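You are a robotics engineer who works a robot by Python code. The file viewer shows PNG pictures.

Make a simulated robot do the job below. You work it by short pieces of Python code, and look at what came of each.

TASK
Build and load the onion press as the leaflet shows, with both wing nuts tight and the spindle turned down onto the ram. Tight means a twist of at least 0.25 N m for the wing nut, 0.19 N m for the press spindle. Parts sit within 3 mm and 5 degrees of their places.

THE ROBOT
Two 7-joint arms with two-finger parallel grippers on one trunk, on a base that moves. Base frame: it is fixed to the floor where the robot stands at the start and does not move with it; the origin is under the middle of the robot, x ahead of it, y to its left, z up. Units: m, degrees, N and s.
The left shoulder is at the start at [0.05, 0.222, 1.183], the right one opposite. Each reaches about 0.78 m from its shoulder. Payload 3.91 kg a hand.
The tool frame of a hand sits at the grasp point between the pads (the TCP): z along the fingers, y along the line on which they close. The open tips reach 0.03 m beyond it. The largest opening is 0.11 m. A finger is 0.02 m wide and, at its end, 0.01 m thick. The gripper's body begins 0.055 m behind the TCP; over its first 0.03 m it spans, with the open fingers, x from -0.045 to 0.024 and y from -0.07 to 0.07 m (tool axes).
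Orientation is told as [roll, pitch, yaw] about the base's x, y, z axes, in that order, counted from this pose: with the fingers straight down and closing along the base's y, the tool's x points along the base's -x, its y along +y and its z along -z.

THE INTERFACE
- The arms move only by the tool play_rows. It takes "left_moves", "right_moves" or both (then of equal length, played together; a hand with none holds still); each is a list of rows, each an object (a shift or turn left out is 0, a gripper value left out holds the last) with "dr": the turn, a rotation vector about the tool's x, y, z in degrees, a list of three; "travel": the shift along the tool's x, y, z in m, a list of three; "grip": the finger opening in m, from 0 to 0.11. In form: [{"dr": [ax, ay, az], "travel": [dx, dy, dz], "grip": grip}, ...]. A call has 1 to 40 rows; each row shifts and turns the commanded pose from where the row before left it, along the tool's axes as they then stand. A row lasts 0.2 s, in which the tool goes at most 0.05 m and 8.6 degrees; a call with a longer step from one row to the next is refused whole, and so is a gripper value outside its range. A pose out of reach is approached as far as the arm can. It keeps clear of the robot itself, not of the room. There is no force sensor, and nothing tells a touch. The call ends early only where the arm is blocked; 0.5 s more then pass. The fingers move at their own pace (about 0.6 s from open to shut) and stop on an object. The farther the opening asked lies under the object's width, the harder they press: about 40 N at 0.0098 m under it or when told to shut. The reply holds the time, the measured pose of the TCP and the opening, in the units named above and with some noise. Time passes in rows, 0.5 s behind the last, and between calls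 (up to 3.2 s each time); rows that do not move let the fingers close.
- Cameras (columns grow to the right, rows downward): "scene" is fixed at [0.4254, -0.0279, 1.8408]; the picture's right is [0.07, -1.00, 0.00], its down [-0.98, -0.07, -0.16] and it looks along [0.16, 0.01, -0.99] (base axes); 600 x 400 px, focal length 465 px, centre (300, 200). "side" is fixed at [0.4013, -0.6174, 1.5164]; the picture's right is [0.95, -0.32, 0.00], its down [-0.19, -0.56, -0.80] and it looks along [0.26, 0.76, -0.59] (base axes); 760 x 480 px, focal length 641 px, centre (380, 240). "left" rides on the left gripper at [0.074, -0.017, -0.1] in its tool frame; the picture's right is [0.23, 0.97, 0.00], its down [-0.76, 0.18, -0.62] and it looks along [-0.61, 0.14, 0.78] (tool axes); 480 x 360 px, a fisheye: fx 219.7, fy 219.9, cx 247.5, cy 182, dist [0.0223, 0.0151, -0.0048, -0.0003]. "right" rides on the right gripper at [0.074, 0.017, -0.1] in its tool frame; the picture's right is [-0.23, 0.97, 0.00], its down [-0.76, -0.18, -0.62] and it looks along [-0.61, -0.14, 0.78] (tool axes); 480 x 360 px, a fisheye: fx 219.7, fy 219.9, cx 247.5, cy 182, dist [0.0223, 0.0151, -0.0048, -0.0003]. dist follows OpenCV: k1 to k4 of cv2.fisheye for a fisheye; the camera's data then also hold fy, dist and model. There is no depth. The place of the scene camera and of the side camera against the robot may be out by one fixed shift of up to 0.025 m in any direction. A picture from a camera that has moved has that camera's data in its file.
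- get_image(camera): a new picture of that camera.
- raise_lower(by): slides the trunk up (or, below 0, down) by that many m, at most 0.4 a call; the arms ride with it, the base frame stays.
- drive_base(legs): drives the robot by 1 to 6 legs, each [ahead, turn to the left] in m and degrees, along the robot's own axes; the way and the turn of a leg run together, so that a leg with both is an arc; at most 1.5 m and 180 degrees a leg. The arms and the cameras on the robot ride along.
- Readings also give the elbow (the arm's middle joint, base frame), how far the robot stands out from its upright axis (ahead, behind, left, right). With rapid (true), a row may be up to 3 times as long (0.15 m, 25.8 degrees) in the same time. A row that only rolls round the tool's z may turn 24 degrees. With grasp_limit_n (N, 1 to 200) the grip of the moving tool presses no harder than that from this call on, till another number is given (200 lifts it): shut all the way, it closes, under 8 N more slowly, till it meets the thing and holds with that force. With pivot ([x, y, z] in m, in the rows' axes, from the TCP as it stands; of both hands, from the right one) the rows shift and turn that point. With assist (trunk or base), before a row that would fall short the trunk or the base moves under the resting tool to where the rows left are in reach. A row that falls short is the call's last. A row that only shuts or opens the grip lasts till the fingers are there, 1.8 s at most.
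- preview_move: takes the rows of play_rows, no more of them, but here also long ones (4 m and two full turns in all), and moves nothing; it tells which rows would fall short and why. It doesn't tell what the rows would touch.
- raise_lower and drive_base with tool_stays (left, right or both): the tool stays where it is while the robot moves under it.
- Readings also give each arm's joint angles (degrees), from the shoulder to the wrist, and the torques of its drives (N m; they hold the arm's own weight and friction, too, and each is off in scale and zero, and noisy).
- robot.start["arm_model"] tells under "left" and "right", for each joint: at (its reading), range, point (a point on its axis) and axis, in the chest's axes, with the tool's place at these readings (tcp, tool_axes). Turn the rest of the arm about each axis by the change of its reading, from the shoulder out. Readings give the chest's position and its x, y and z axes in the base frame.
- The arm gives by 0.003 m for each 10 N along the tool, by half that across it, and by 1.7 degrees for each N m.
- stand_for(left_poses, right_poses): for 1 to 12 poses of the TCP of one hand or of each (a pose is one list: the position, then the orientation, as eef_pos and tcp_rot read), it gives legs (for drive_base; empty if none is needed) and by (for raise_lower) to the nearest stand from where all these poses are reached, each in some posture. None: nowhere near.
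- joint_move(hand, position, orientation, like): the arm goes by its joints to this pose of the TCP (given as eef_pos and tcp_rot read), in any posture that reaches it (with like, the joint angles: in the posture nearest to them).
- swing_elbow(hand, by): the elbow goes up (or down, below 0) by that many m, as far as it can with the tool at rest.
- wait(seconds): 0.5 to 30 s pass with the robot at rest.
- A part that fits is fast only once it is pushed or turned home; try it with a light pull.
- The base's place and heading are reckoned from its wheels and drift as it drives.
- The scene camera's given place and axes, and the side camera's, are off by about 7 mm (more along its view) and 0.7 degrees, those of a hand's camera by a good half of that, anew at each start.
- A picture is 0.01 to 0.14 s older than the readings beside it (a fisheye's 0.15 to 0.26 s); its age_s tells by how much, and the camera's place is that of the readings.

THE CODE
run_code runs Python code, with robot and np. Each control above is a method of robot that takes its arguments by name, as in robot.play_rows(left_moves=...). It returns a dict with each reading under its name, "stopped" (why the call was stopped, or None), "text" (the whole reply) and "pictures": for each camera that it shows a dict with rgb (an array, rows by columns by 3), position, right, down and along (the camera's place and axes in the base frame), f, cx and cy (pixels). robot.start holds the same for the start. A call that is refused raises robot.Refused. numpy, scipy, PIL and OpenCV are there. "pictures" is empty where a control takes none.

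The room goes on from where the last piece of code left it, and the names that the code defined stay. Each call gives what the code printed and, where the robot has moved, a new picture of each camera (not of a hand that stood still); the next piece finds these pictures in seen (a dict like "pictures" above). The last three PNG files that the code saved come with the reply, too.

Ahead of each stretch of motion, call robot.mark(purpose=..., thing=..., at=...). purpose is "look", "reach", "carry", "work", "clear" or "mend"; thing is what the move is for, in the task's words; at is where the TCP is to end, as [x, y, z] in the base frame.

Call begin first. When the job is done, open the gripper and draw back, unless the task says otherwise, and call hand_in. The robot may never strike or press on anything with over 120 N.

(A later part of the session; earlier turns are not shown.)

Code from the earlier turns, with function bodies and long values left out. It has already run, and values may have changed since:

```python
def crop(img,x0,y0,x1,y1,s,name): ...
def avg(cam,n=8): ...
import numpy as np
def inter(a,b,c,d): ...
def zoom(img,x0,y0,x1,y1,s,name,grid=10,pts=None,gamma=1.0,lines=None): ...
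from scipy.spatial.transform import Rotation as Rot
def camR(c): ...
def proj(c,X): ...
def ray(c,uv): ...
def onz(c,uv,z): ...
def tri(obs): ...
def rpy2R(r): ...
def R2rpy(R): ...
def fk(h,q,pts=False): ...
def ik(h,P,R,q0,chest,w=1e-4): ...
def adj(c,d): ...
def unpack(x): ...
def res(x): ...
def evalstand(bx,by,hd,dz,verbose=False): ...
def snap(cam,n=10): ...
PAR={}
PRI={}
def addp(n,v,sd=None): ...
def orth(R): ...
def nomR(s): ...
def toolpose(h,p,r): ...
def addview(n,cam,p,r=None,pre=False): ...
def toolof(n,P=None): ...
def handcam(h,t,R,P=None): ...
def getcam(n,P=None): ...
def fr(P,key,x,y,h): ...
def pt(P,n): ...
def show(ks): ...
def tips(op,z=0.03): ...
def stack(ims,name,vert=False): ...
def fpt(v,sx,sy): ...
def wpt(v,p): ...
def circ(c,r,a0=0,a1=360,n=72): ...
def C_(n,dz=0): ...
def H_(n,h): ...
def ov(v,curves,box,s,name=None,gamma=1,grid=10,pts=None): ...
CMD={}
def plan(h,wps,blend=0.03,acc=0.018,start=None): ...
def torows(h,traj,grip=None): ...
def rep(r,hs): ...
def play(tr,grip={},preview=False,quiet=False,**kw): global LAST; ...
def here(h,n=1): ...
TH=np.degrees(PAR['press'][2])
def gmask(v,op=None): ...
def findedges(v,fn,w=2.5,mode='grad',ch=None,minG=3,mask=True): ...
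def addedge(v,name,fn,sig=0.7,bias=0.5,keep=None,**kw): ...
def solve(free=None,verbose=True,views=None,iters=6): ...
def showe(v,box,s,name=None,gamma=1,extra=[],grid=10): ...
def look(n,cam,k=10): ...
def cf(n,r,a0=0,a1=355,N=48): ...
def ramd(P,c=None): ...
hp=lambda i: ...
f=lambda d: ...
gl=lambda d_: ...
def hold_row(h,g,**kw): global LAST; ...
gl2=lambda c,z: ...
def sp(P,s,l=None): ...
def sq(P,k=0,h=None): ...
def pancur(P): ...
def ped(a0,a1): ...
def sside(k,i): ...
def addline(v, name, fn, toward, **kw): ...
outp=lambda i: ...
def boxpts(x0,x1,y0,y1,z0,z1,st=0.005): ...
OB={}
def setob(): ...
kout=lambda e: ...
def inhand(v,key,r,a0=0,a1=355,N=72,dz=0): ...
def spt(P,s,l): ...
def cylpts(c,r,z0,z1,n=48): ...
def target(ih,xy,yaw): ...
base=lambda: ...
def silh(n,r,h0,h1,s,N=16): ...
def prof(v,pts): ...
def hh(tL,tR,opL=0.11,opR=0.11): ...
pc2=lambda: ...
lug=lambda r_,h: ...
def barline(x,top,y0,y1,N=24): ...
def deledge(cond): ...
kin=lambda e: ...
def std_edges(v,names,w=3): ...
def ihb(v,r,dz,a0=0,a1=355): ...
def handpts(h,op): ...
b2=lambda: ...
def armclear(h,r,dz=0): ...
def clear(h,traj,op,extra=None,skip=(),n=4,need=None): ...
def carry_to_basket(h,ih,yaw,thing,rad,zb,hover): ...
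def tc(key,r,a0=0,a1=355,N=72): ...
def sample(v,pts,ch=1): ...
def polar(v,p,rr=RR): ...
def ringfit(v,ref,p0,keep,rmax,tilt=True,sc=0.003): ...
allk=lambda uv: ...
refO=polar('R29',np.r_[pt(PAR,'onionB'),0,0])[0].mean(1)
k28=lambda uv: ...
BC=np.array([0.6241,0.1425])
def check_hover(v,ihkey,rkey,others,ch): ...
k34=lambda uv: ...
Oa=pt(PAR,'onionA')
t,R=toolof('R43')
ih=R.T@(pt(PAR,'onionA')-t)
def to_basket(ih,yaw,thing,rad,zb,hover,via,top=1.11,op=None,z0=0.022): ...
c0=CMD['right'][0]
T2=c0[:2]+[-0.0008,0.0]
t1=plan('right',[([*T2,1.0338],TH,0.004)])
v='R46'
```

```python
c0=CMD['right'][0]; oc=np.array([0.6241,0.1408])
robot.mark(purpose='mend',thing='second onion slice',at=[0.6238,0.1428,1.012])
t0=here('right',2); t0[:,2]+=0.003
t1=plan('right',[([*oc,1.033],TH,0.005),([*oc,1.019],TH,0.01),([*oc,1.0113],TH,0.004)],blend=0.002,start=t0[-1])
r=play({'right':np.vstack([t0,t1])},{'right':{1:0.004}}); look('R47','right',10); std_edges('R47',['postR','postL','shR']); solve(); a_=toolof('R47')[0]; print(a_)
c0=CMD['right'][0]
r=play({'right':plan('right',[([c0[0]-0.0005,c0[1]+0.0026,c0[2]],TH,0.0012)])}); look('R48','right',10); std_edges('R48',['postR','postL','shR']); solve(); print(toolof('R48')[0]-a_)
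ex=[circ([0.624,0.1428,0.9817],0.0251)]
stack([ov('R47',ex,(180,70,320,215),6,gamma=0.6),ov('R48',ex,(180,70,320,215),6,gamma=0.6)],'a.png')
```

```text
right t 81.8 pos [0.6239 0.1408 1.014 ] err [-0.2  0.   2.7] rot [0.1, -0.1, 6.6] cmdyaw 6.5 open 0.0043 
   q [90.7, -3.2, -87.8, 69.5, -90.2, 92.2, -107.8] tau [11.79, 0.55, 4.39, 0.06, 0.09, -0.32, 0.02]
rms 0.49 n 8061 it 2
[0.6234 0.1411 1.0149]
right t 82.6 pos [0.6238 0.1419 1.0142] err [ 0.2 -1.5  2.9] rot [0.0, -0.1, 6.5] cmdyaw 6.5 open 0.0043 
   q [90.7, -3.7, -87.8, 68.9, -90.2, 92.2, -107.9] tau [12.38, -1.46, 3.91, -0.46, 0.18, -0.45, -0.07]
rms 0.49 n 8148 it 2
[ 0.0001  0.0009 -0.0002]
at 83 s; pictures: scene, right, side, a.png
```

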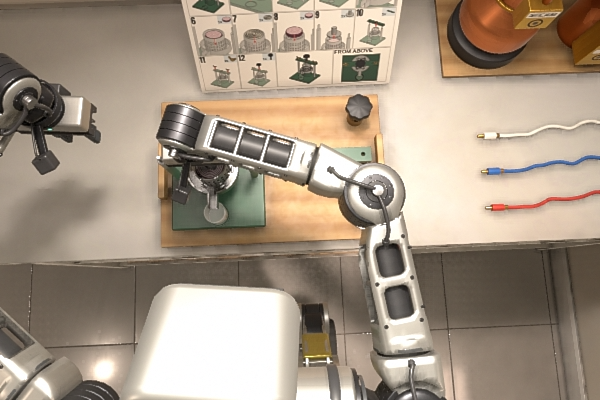

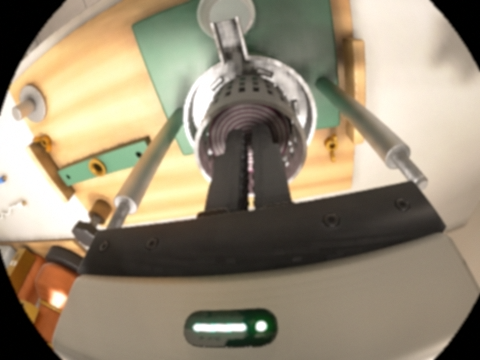

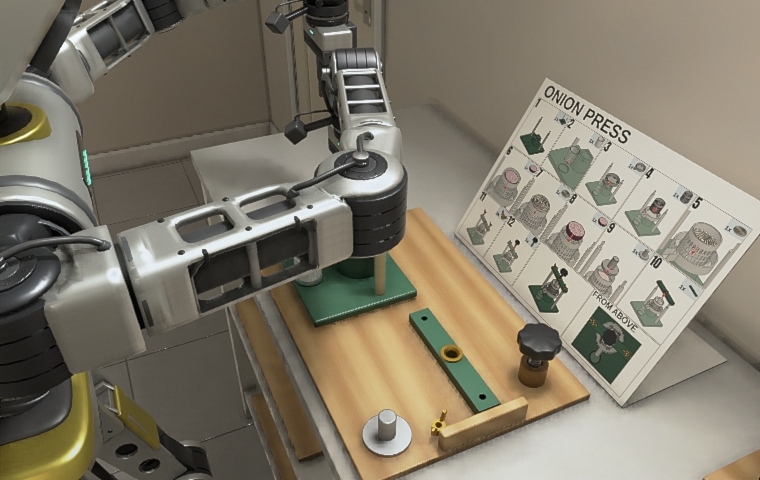

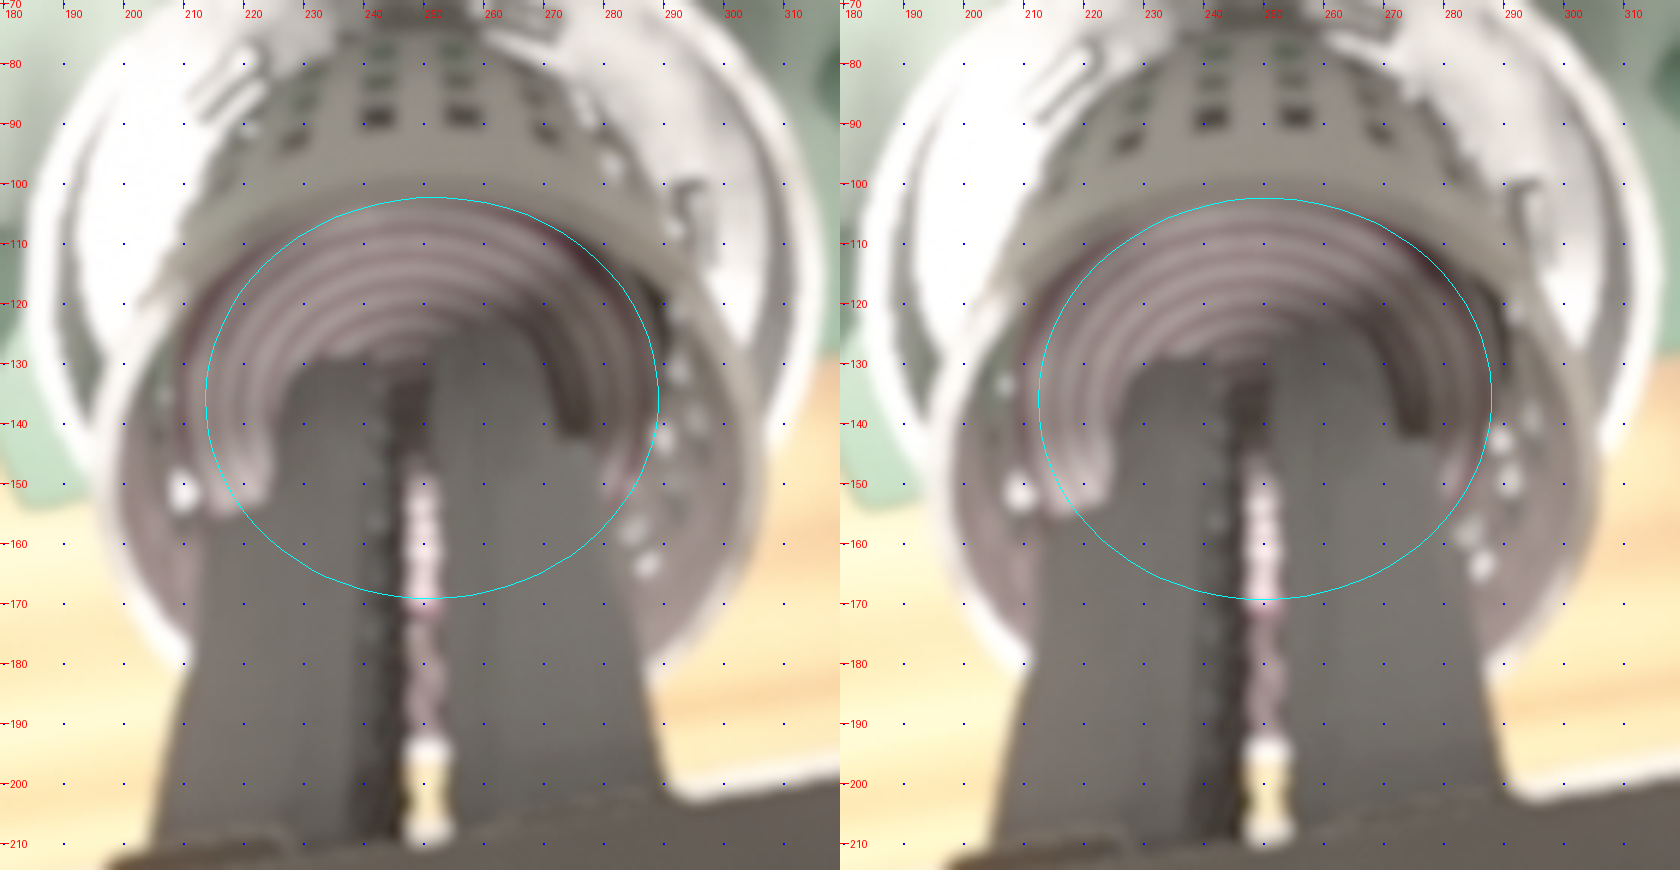

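```python
c0=CMD['right'][0]; Rm=pt(PAR,'ram'); print(Rm)
t1=plan('right',[([c0[0],c0[1]+0.0005,1.017],TH,0.003),([c0[0],c0[1],1.10],TH,0.04),([0.585,-0.03,1.10],TH,0.047),([Rm[0]+0.0008,Rm[1]-0.0006,0.99],TH,0.047),([Rm[0]+0.0008,Rm[1]-0.0006,0.92],TH,0.022)],blend=[0.001,0.035,0.07,0.03])
k=int(np.argmax(t1[:,2]>1.06)); clear('right',t1[k:],0.042,skip=('basket',),need=0.004)
robot.mark(purpose='reach',thing='ram',at=[float(Rm[0]),float(Rm[1]),0.92])
r=play({'right':t1},{'right':{k+1:0.042}}); look('R49','right',8); look('C49','scene',8); look('S49','side',6); PRI['v_R49'][1][:3]=0.001
std_edges('R49',['ramd']); addedge('R49','ram',cf('ram','rstem',N=24),mode='down',ch=[0,0,1],w=3,minG=5); solve(); t,R=toolof('R49'); ih=R.T@(pt(PAR,'ram')-t); print('tool',t,'ram top in tool',ih)
if abs(ih[0])<0.002:
    r=hold_row('right',0.0135); look('R50','right')
    addp('ih_ram',ih*[1,0,1],[0.002,0.0004,0.0004]); dzr=PAR['ram'][2]-PAR['hramd'][0]
    addedge('R50','p',inhand('R50','ih_ram','rram',dz=dzr),mode='down',ch=[0,0,1],w=3,minG=8); addedge('R50','p2',inhand('R50','ih_ram','rstem',N=30),mode='down',ch=[0,0,1],w=3,minG=5); solve(); show(['ih_ram'])
    stack([showe('R49',(170,75,330,205),5),showe('R50',(170,75,330,205),5)],'a.png')
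ov('C49',[circ([0.624,0.1428,0.9817],0.0251),circ([0.624,0.1428,0.9817],0.002),circ(pt(PAR,'bask2'),0.0326),circ(pt(PAR,'pan2'),0.0511)],(180,135,245,200),12,'b.png',gamma=1.5)
```

```text
[ 0.5654 -0.1712  0.9065]
clearance [('ram', (0.0094, 12)), ('ramd', (0.0153, 12)), ('studR', (0.0199, 2)), ('nutR', (0.0303, 12))]
right t 86.2 pos [ 0.5662 -0.1704  0.9202] err [0.0367 1.4002 0.2   ] rot [0.1, 0.0, 6.6] cmdyaw 6.5 open 0.042 
   q [77.6, 59.2, -91.4, 122.1, -101.8, 83.1, -116.9] tau [10.05, 0.57, 5.28, 1.39, 0.05, -0.12, 0.05]
rms 0.49 n 8183 it 2
tool [ 0.5652 -0.1707  0.9208] ram top in tool [-0.0001 -0.0006  0.0148]
right t 86.7 pos [ 0.5662 -0.1702  0.9202] err [0.0367 1.6002 0.2   ] rot [0.2, 0.0, 6.6] cmdyaw 6.5 open 0.0214 
   q [77.6, 59.2, -91.4, 122.1, -101.7, 83.1, -116.9] tau [9.88, 1.12, 5.46, 1.37, 0.11, -0.05, 0.03]
rms 0.49 n 8230 it 1
ih_ram [-0.0008 -0.0001  0.0148] +- [0.0003 0.0001 0.0004]
at 87 s; pictures: scene, right, side, a.png, b.png
```

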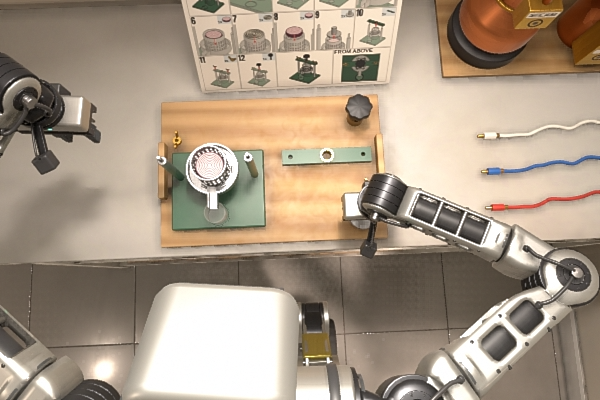

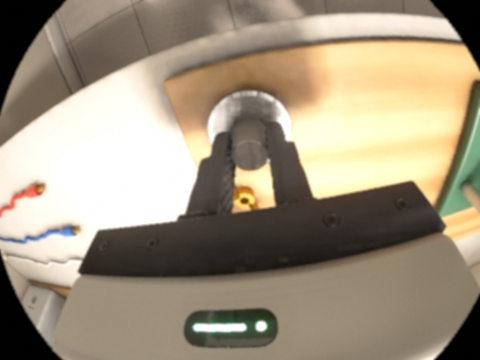

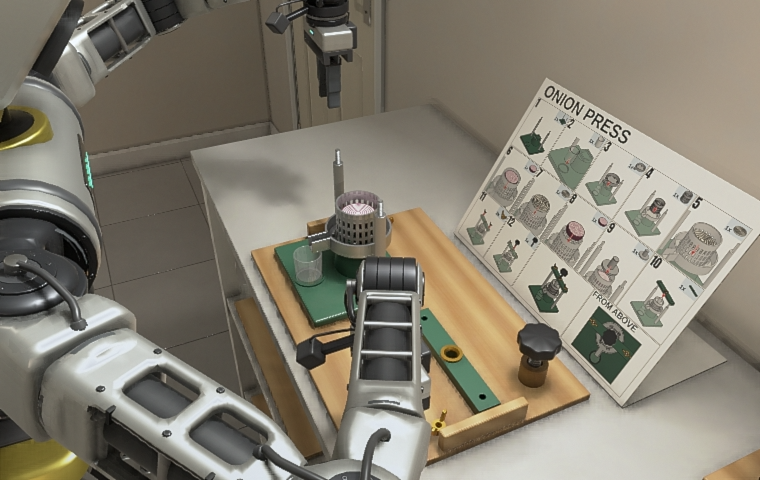

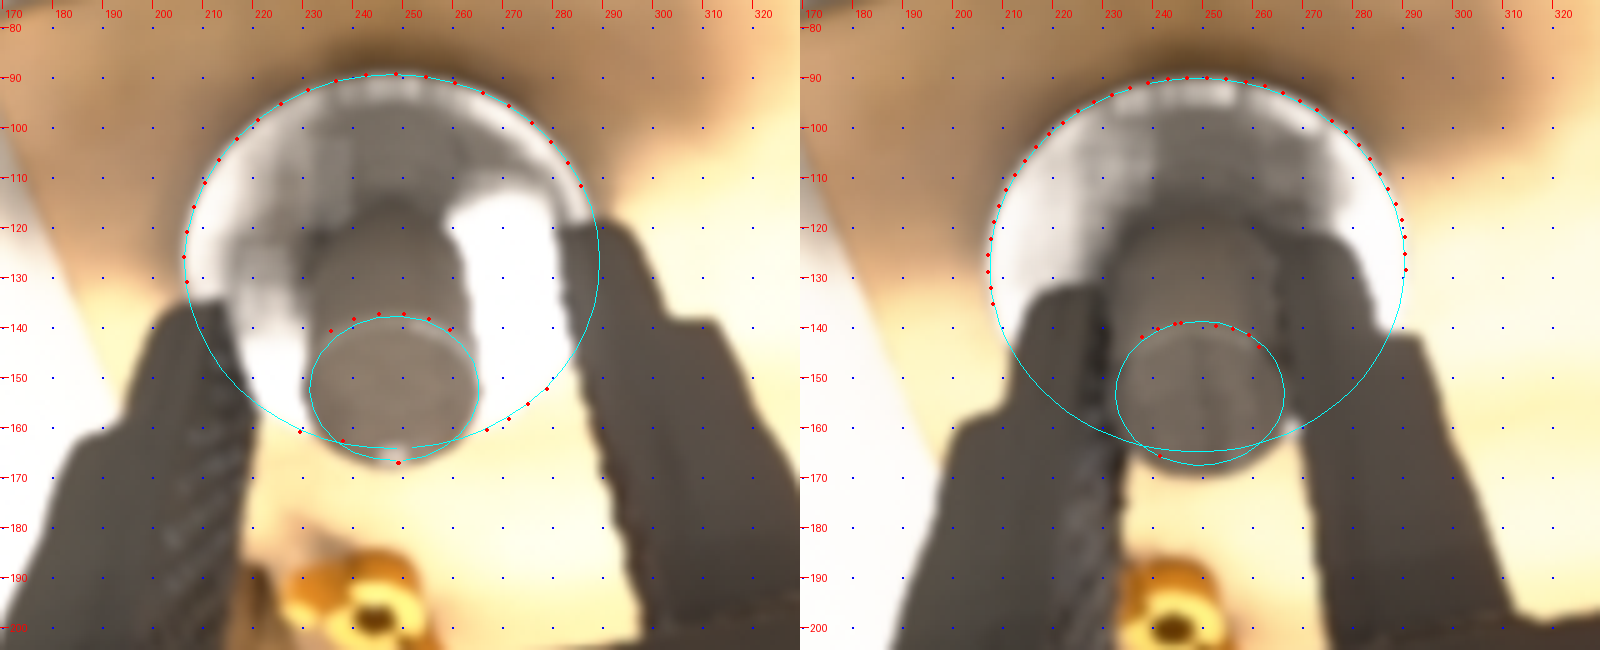

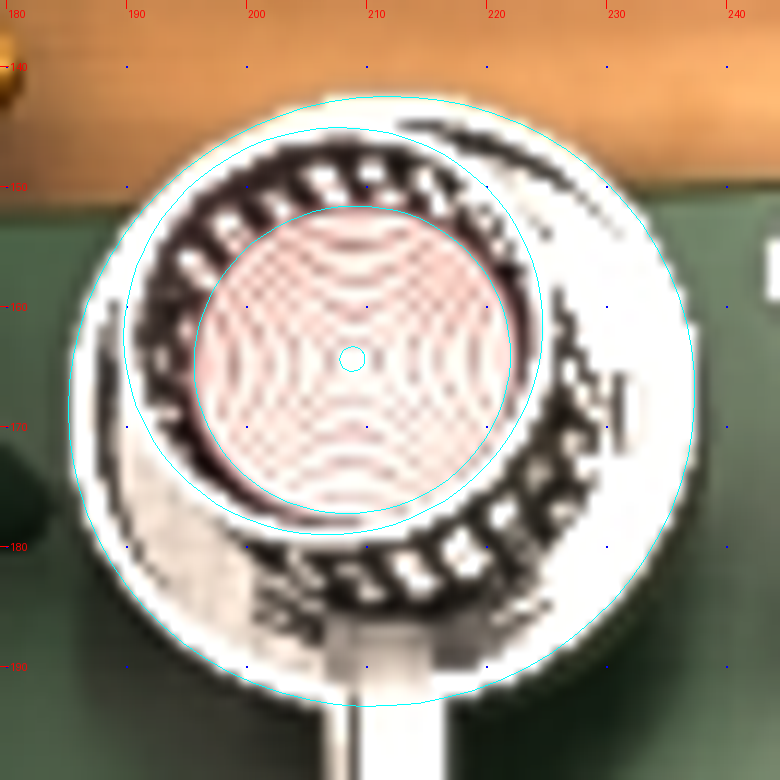

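```python
for k in('ram','ramd'): OB.pop(k,None)
c0=CMD['right'][0]
r=to_basket(PAR['ih_ram'],TH,'ram',0.03,0.053,1.058,[([c0[0],c0[1],1.0],TH,0.04),([0.56,0.06,1.10],TH,0.047)],top=1.10,op=0.022,z0=0.045)
v='R51'; look(v,'right'); look('L51','left',6); PRI['v_R51'][1][:3]=0.001; std_edges(v,['bush','shR','studR','postR','postL','holeR'])
addedge(v,'pan2',cf('pan2','rpan',N=96),mode='down',ch=[0,0,1],w=2.5,minG=8,keep=lambda e:((e[:,1]<112)&(e[:,0]>250)))
solve(); t,R=toolof(v); oc=t+R@(PAR['ih_ram']+[0,0,0.035]); print('tool',t,'ram',oc)
ex=[circ(pt(PAR,'bask2'),0.0343),circ(pt(PAR,'bask2'),0.0312),inhand(v,'ih_ram','rram',dz=dzr)(PAR)]
stack([showe(v,(180,40,320,190),5,extra=ex),ov(v,[],(180,40,320,190),5)],'a.png'); ov('L51',ex,(20,20,130,115),7,'b.png')
```

```text
clearance [('basket', (0.0043, 13)), ('nutR', (0.0122, 1)), ('studR', (0.0203, 9)), ('postR', (0.0258, 9)), ('postL', (0.0405, 13))]
right t 90.0 pos [0.6237 0.142  1.0582] err [ 0.3803 -0.4932  0.2   ] rot [0.1, 0.0, 6.5] cmdyaw 6.5 open 0.0214 
   q [94.3, -3.9, -84.3, 68.2, -88.0, 96.5, -108.1] tau [15.0, 0.94, 6.15, 0.37, 0.1, -0.14, -0.12]
rms 0.49 n 8416 it 2
tool [0.6231 0.1426 1.0589] ram [0.6239 0.1427 1.0092]
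at 90 s; pictures: scene, right, side, a.png, b.png
```

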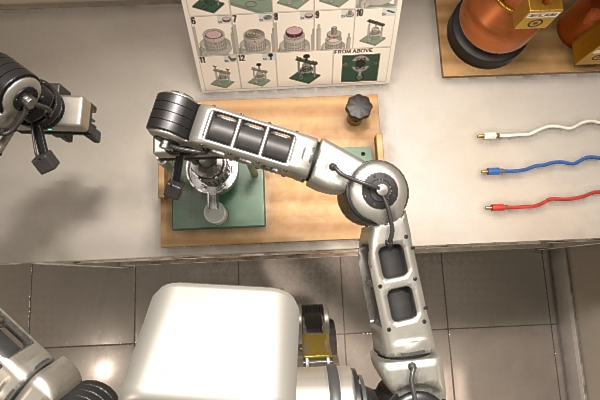

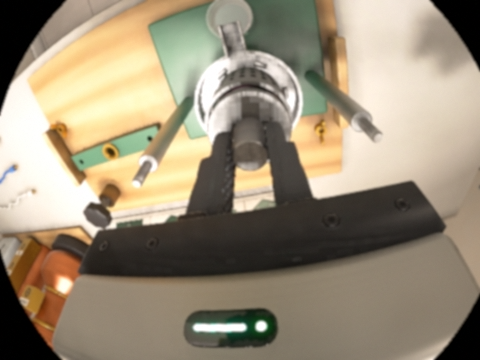

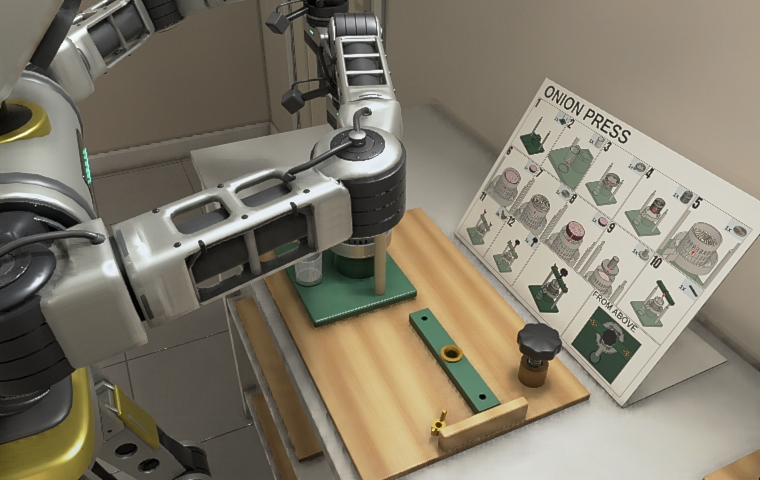

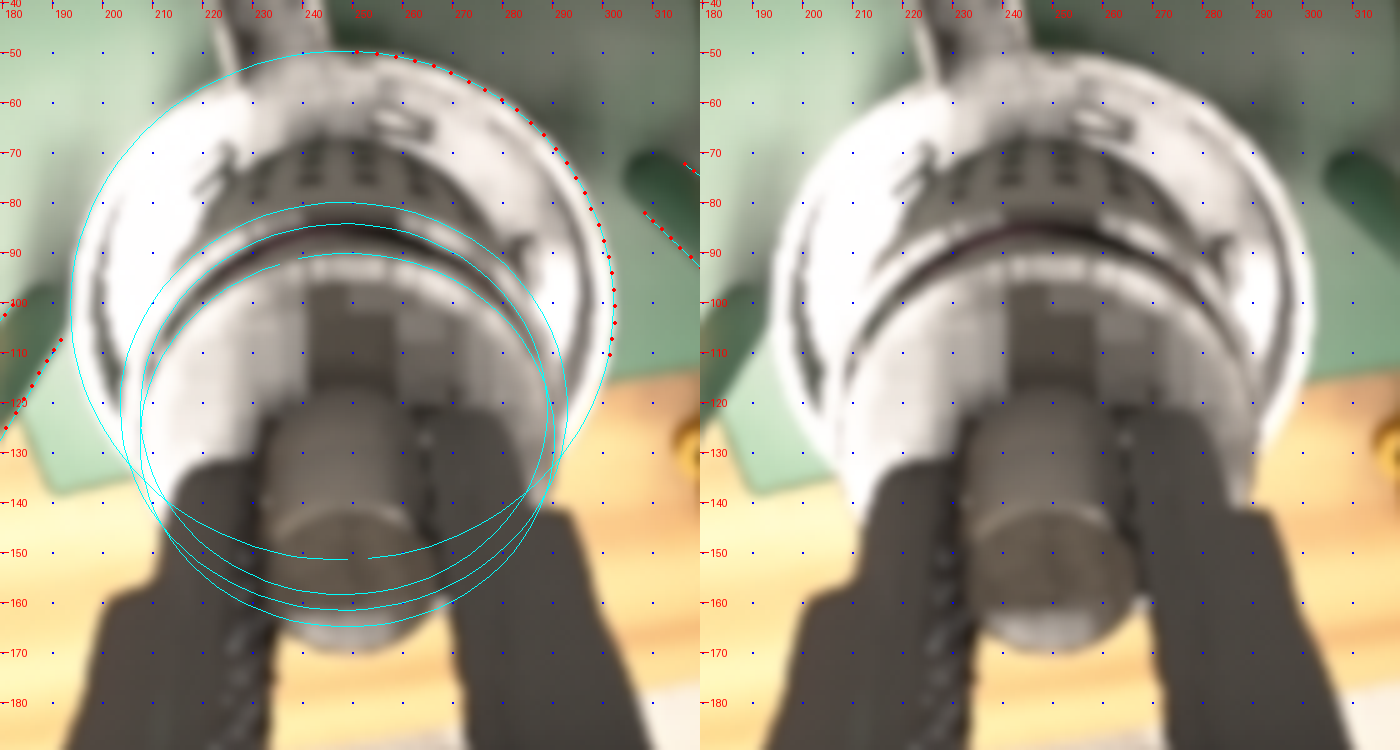

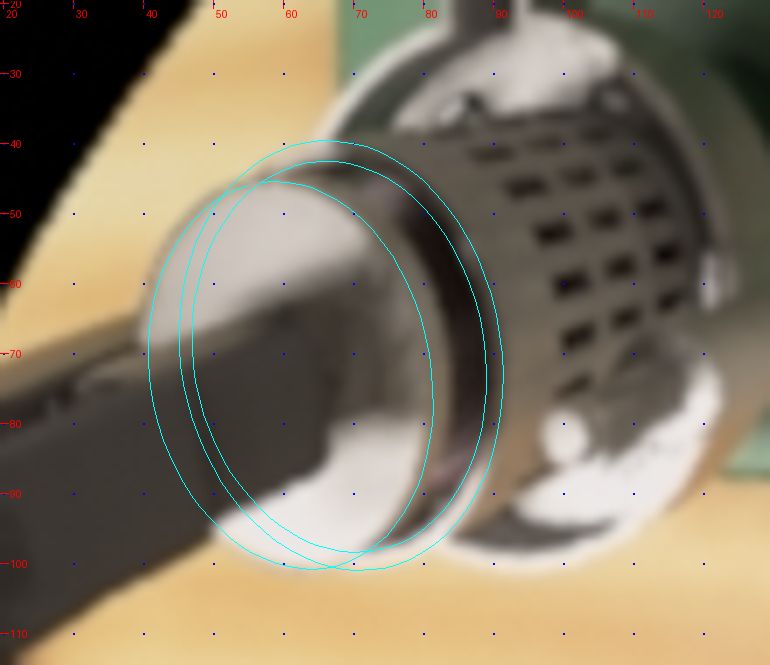

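```python
c0=CMD['right'][0]; T2=c0[:2]+[0.0001,0.0]
r=play({'right':plan('right',[([*T2,1.047],TH,0.005),([*T2,1.0326],TH,0.006)],blend=0.001)}); look('R52','right',8)
PRI['v_R52'][1][:3]=0.001; std_edges('R52',['bush','shR','studR','postR','postL']); solve(); t,R=toolof('R52'); print(t,'ram',t+R@PAR['ih_ram'])
if t[2]<1.037:
    robot.mark(purpose='clear',thing='ram',at=[float(T2[0]),float(T2[1]),1.10])
    r=hold_row('right',0.036); look('R53','right',8)
    stack([ov('R52',[],(180,45,320,195),5),ov('R53',[circ([*BC,0.988],0.0298),circ([*BC,1.0195],0.0105),circ(pt(PAR,'bask2'),0.0315)],(180,45,320,195),5)],'a.png')
```

```text
right t 91.2 pos [0.6238 0.1423 1.0335] err [ 0.3803 -0.1932  0.9   ] rot [0.1, 0.0, 6.6] cmdyaw 6.5 open 0.0214 
   q [91.9, -3.7, -86.1, 68.9, -89.6, 94.1, -107.8] tau [15.46, 0.18, 6.45, 0.23, 0.14, -0.15, -0.01]
rms 0.49 n 8559 it 2
[0.6229 0.1427 1.0346] ram [0.6237 0.1427 1.0199]
right t 91.8 pos [0.624  0.1422 1.0337] err [ 0.5803 -0.2932  1.1   ] rot [0.1, 0.0, 6.6] cmdyaw 6.5 open 0.0361 
   q [91.9, -3.7, -86.1, 68.9, -89.6, 94.1, -107.9] tau [14.01, -0.41, 5.73, -0.12, 0.15, -0.06, 0.01]
at 92 s; pictures: scene, right, side, a.png
```

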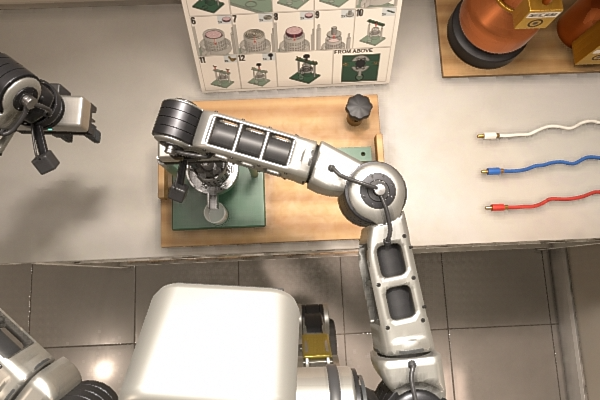

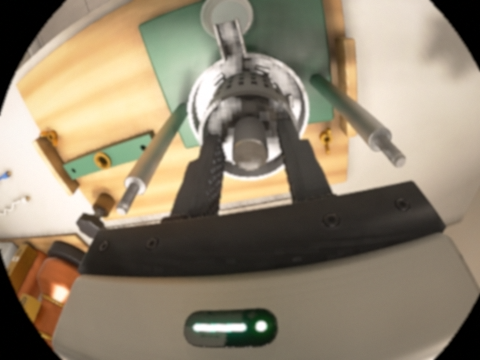

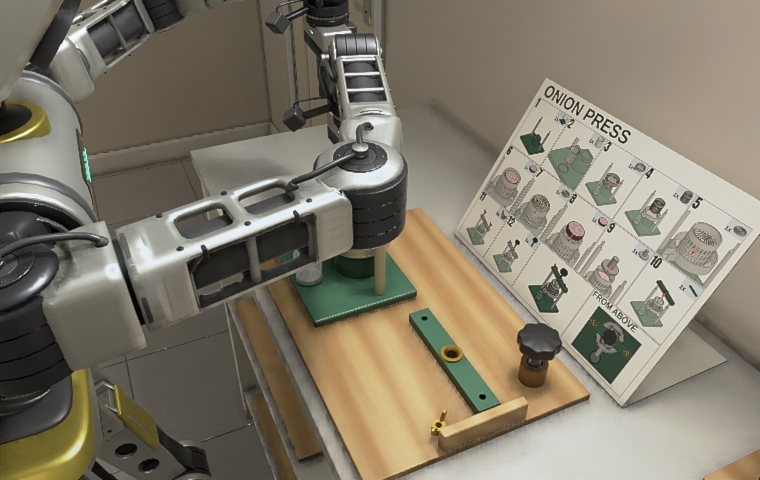

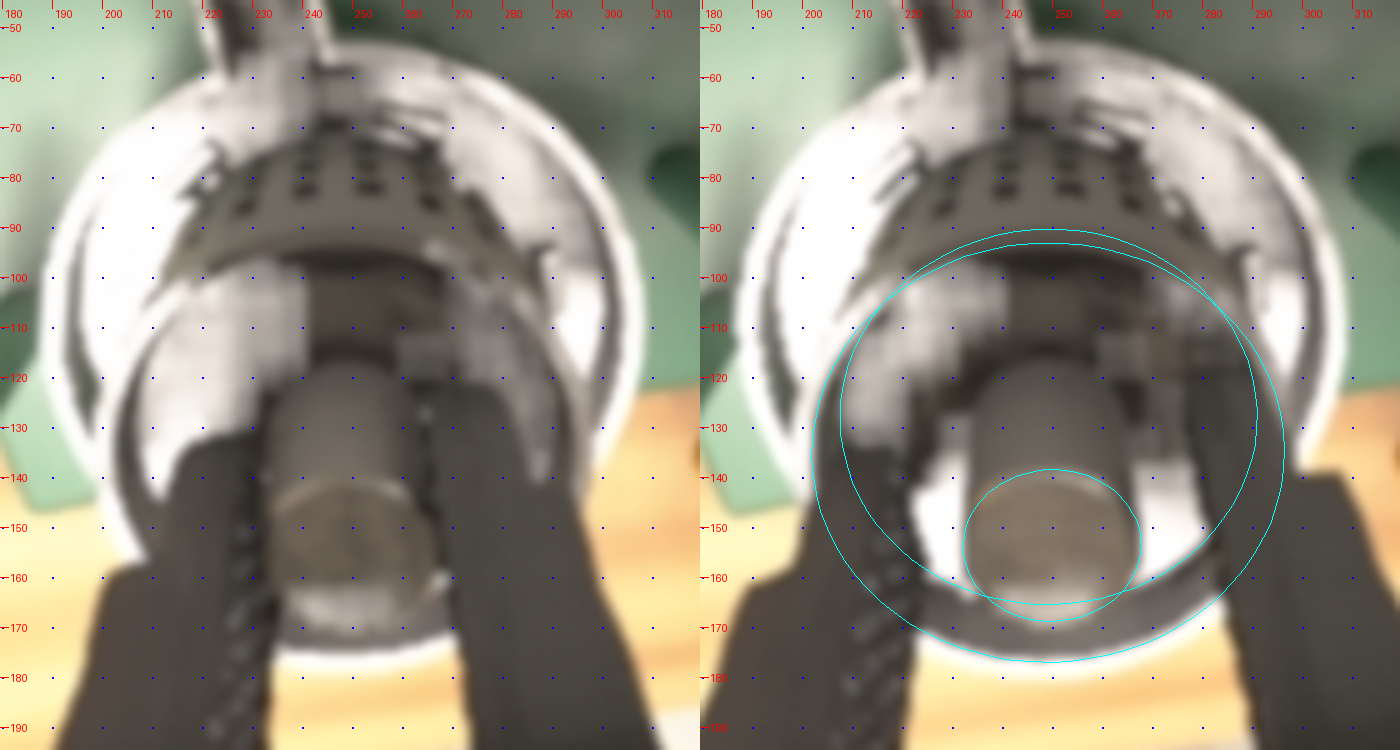

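```python
OB['ramtop']=(np.r_[BC,1.02],0.011)
c0=CMD['right'][0]; Br=PAR['barp']; YB=np.degrees(Br[2])-90; print(Br,YB,np.degrees(PAR['press'][2]))
Bx=Br[:2]+[0.0004,-0.0006]
t1=plan('right',[([c0[0],c0[1],1.105],TH,0.04),([0.675,-0.05,1.10],TH-55,0.047),([*Bx,0.975],YB,0.047),([*Bx,0.9045],YB,0.025)],blend=[0.03,0.06,0.03])
clear('right',t1[1:],0.052,skip=('basket',),need=0.004); play({'right':t1},preview=True)
robot.mark(purpose='reach',thing='crossbar',at=[float(Bx[0]),float(Bx[1]),0.9045])
r=play({'right':np.vstack([t1,t1[-1:]])},{'right':{4:0.052}}); v='R54'; look(v,'right',8); look('C54','scene',8); look('S54','side',6)
addedge(v,'holeL',cf('holeL','rhole',N=24),mode='up',ch=[0,1,0],w=3.5,minG=4,bias=0.3); std_edges(v,['bush'])
def barside(v,x,y0,y1,name,fn=None):
    addline(v,name,fn or barline(x,1,y0,y1),fr(PAR,'barp',x*0.1,(y0+y1)/2,0.017),w=3,bias=0.3,minG=3,ch=[1,-1,0])
barside(v,1,0.025,0.09,'b1'); barside(v,-1,0.025,0.09,'b2')
solve(); t,R=toolof(v); print(t,R2rpy(R),'bush in tool',R.T@(pt(PAR,'bush')-t)); show(['barp','half','rhole','barw'])
showe(v,(150,0,350,220),5,'a.png',extra=[circ(pt(PAR,'holeR'),0.0046)])
ov('C54',[circ([0.624,0.1428,0.987],0.0298),circ([0.624,0.1428,1.019],0.0105),circ(pt(PAR,'bask2'),0.0326),circ(pt(PAR,'pan2'),0.0511)],(180,135,245,200),12,'b.png',gamma=3)
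```

```text
[ 0.6857 -0.0846  0.1135] -83.49924202812974 6.720256171251365
clearance [('bar6', (0.0091, 14)), ('bar7', (0.0091, 14)), ('bar8', (0.0092, 15)), ('bar5', (0.0122, 14))]
17 rows: every row is in reach
right t 95.6 pos [ 0.6862 -0.0848  0.9025] err [ 0.1174  0.3815 -2.    ] rot [0.1, 0.0, -83.4] cmdyaw -83.5 open 0.0522 
   q [78.5, 33.0, -90.8, 86.6, -99.4, 82.3, -36.2] tau [14.31, 0.31, 5.98, 0.88, 0.05, -0.13, -0.09]
rms 0.49 n 8673 it 3
[ 0.6854 -0.0842  0.905 ] [  0.0592  -0.0609 -83.5118] bush in tool [-0.0004  0.0004  0.0171]
barp [ 0.6859 -0.0846  0.1147] +- [0.0002 0.0002 0.0011]
half [0.0779] +- [0.0001]
rhole [0.0044] +- [0.0001]
barw [0.0158 0.0965] +- [0.0001 0.002 ]
at 96 s; pictures: scene, right, side, a.png, b.png
```

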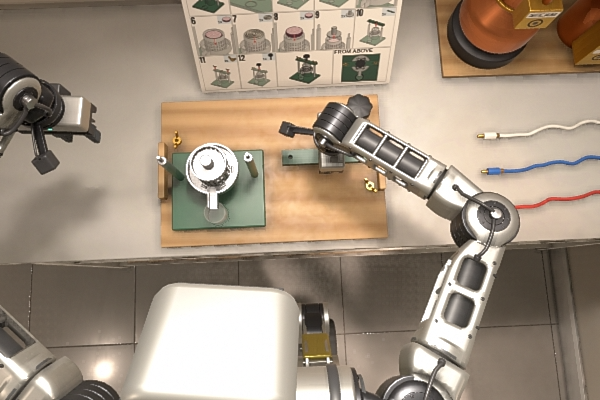

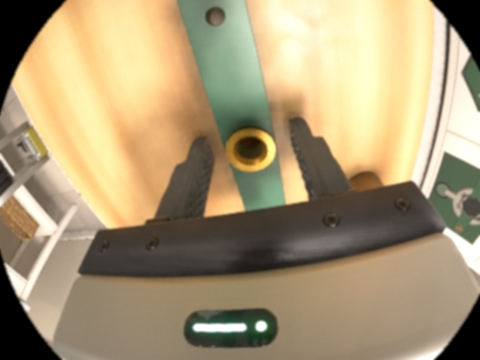

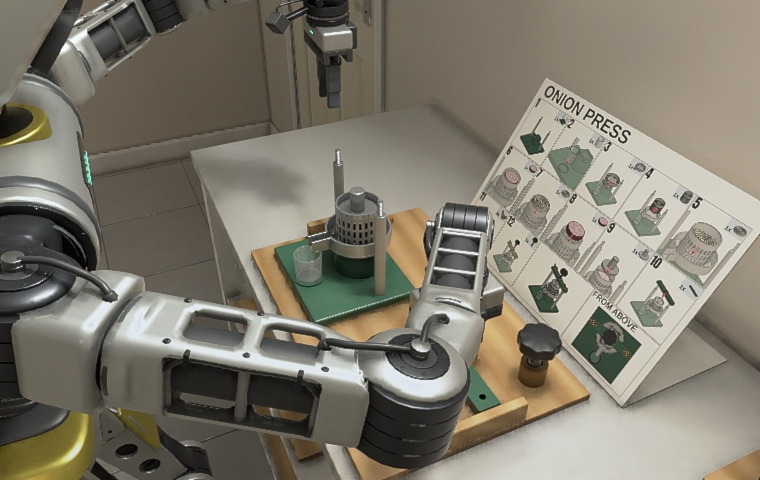

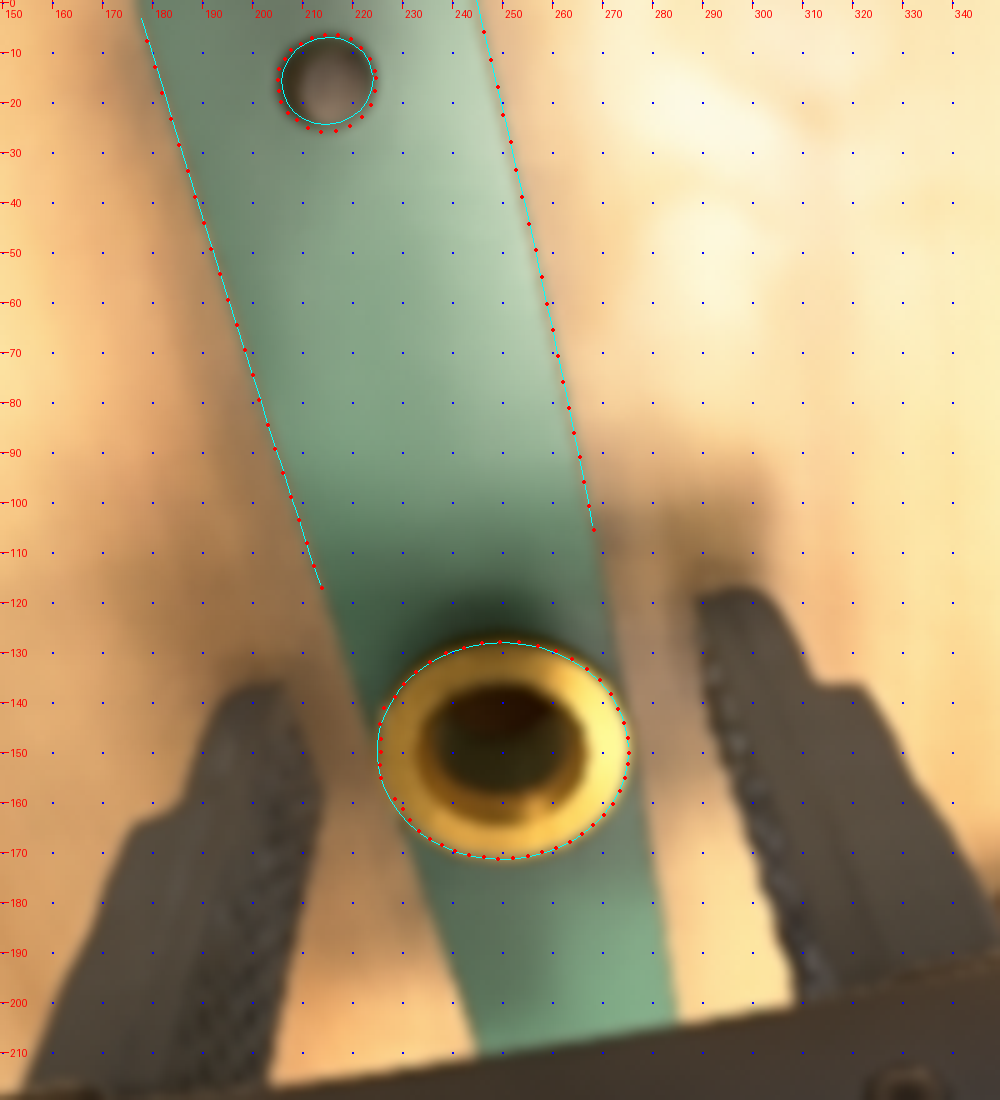

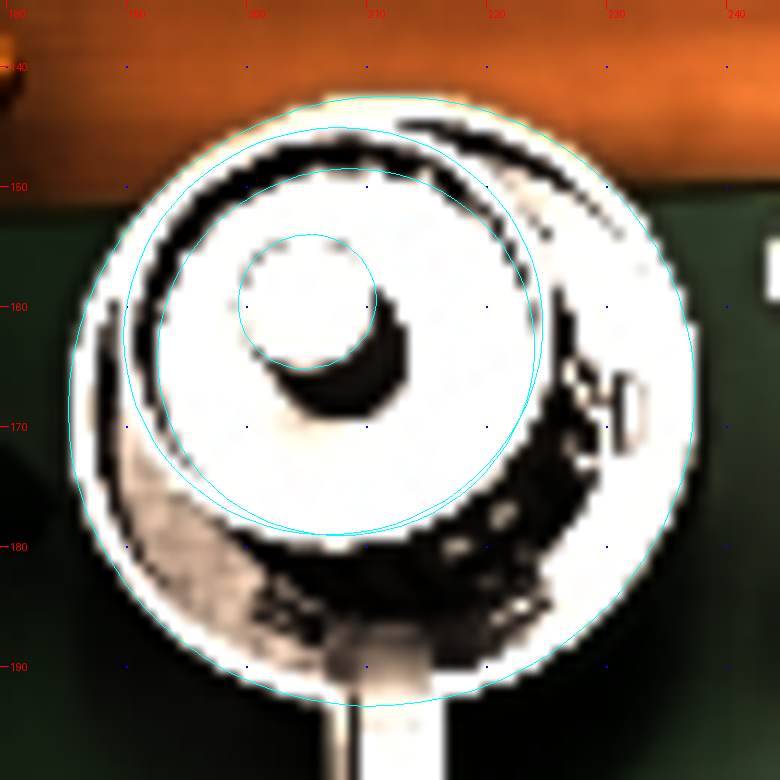

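```python
r=hold_row('right',0.021); look('R55','right')
t,R=toolof('R54'); b=R.T@(fr(PAR,'barp',0,0,PAR['hbar'][0])-t)
addp('ih_bar',[b[0],0,b[2],0,0],[0.001,0.0003,0.0005,0.004,0.004]); addp('rbore',0.0103,0.001)
def ihbar(v,key='ih_bar'):
    def T(P,q):
        p=P[key]; t,R=toolof(v,P); return t+(p[:3]+np.array(q)@Rot.from_rotvec([0,p[4],p[3]]).as_matrix().T)@R.T
    return T
def bar_edges(v,key='ih_bar',sides=True):
    T=ihbar(v,key)
    addedge(v,'ihole',lambda P,c=None:T(P,circ([P['half'][0],0,0],P['rhole'][0],0,350,24)),mode='up',ch=[0,1,0],w=3,minG=4,bias=0.6)
    addedge(v,'ibush',lambda P,c=None:T(P,circ([0,0,P['hbar'][0]-P['hbush'][0]],P['rbush'][0],0,355,48)),mode='down',ch=[1,0,-1],w=2.5,minG=5,bias=0.4)
    if sides:
        for s_ in(1,-1):
            fn=lambda P,c=None,s_=s_:T(P,np.stack([np.linspace(0.025,0.088,24),np.full(24,s_*P['barw'][0]),np.zeros(24)],1))
            addline(v,'iside%d'%s_,fn,T(PAR,[0.05,s_*0.1,0]),w=2.5,bias=0.3,minG=3,ch=[1,-1,0])
bar_edges('R55'); solve(); show(['ih_bar']); print(np.degrees(PAR['ih_bar'][3:]))
showe('R55',(150,0,350,220),4,'a.png')
```

```text
right t 96.1 pos [ 0.6863 -0.0849  0.9029] err [ 0.2174  0.2815 -1.6   ] rot [0.1, 0.0, -83.4] cmdyaw -83.5 open 0.0318 
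   q [78.5, 33.0, -90.8, 86.6, -99.4, 82.3, -36.2] tau [14.59, -0.09, 6.38, 0.98, 0.24, 0.05, 0.03]
rms 0.49 n 8773 it 2
ih_bar [-0.0006  0.0001  0.0203 -0.0022  0.0017] +- [0.0002 0.0001 0.0003 0.0018 0.0038]
[-0.1281  0.0983]
at 96 s; pictures: scene, right, side, a.png
```

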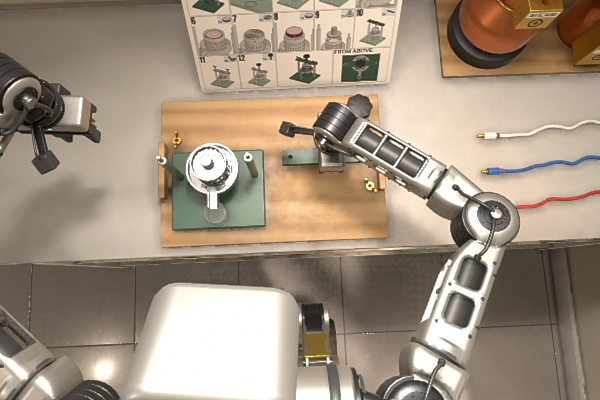

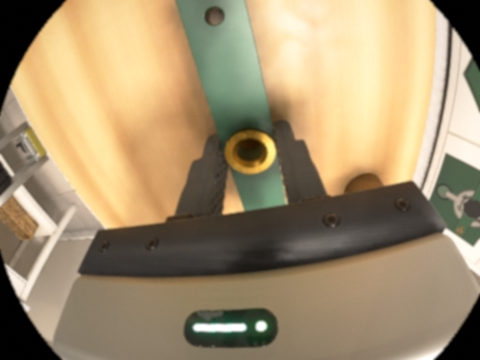

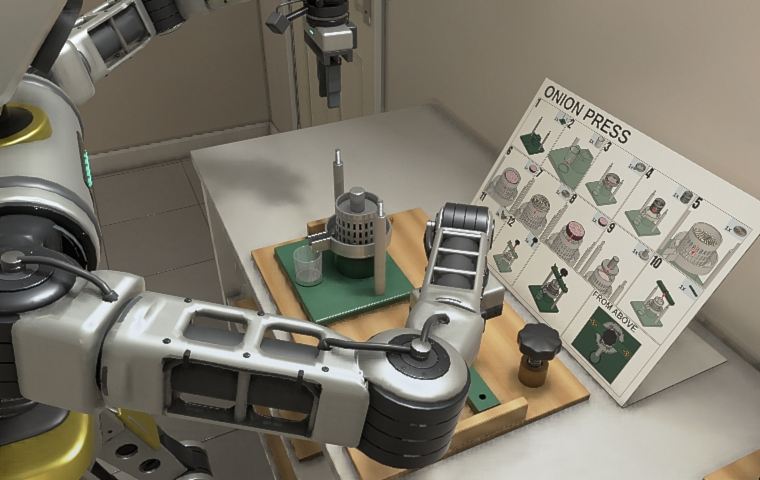

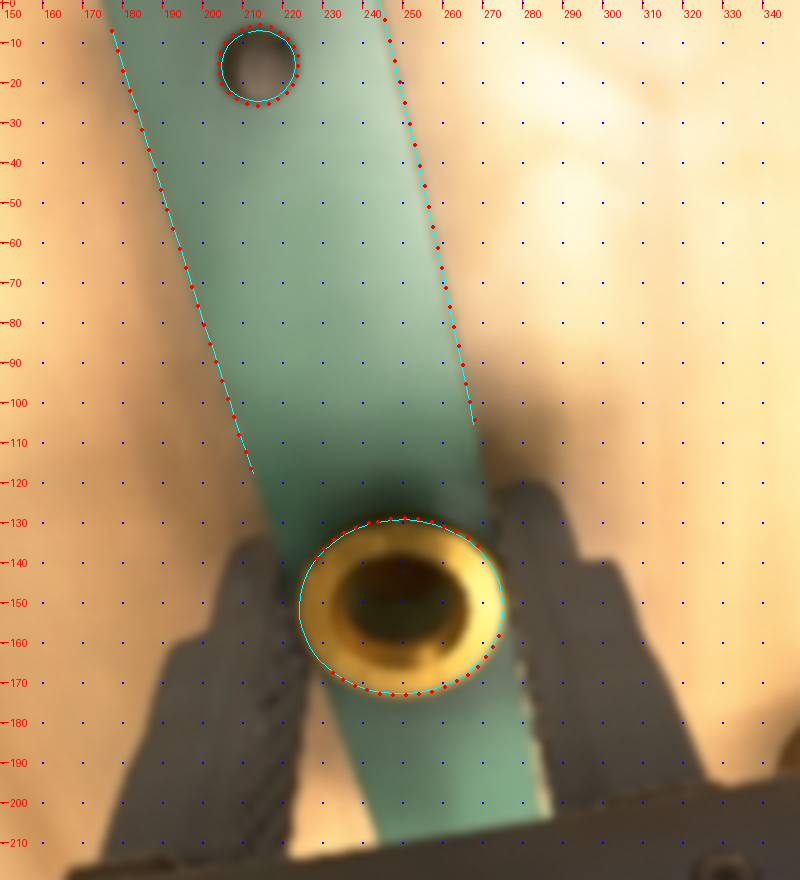

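```python
PRI['v_R54'][1][:3]=0.002; PRI['ih_bar'][0][2]=0.0187; PRI['ih_bar'][1][2]=0.0008; solve(); show(['ih_bar','press','barp','rhole']); print(np.degrees(PAR['ih_bar'][3:]))
for k in [k for k in OB if k[:3]=='bar']: OB.pop(k)
c0=CMD['right'][0]; YB2=np.degrees(PAR['press'][2])-90+np.degrees(PAR['ih_bar'][3]); Tb=target(PAR['ih_bar'],PAR['press'],YB2)
load=boxpts(-0.097,0.097,-0.016,0.016,0.018,0.034,0.004)
t1=plan('right',[([c0[0],c0[1],1.115],YB2,0.042),([*Tb,1.115],YB2,0.045),([*Tb,1.088],YB2,0.01)],blend=[0.05,0.02])
clear('right',t1,0.032,extra=load,need=0.002); play({'right':t1},preview=True); hh(here('left'),t1,0.036,0.032)
robot.mark(purpose='carry',thing='crossbar',at=[float(Tb[0]),float(Tb[1]),1.06])
r=play({'right':np.vstack([t1,t1[-1:]])}); v='R56'; look(v,'right'); look('L56','left'); look('C56','scene',6); look('S56','side',6)
T=ihbar(v); hl=lambda T:[T(PAR,circ([s_*PAR['half'][0],0,dz],0.0049)) for s_ in(1,-1) for dz in(0,0.015)]
st=[circ(pt(PAR,k),0.0031) for k in('studL','studR')]
stack([ov(v,hl(T)+st+[circ(pt(PAR,'pan2'),0.0511)],(130,0,370,230),4),ov(v,[],(190,0,240,40),14)],'a.png')
stack([ov('L56',hl(T)+st,(20,40,140,130),7),ov('L56',[],(20,40,140,130),7)],'b.png')
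```

```text
rms 0.49 n 8773 it 2
ih_bar [-0.0005  0.0002  0.0194 -0.0021  0.0004] +- [0.0002 0.0001 0.0004 0.0018 0.0038]
press [0.624  0.1426 0.1173] +- [0.0002 0.0001 0.001 ]
barp [ 0.6857 -0.0846  0.1144] +- [0.0002 0.0002 0.0011]
rhole [0.0045] +- [0.0001]
[-0.1226  0.0252]
clearance [('studL', (0.0043, 13)), ('studR', (0.0043, 13)), ('knob', (0.0261, 0)), ('postL', (0.0274, 13))]
14 rows: every row is in reach
hand to hand [0.301 0.292 0.282 0.277 0.277 0.268 0.23  0.187 0.144 0.102 0.064 0.044 0.044 0.044]
right t 99.4 pos [0.6235 0.1438 1.0873] err [-0.2341  0.7126 -0.7   ] rot [0.1, 0.0, -83.4] cmdyaw -83.4 open 0.0319 
   q [100.0, -4.6, -85.9, 66.0, -82.3, 97.0, -19.1] tau [16.73, 0.66, 6.89, -1.22, 0.12, -0.06, 0.0]
at 99 s; pictures: scene, right, side, a.png, b.png
```

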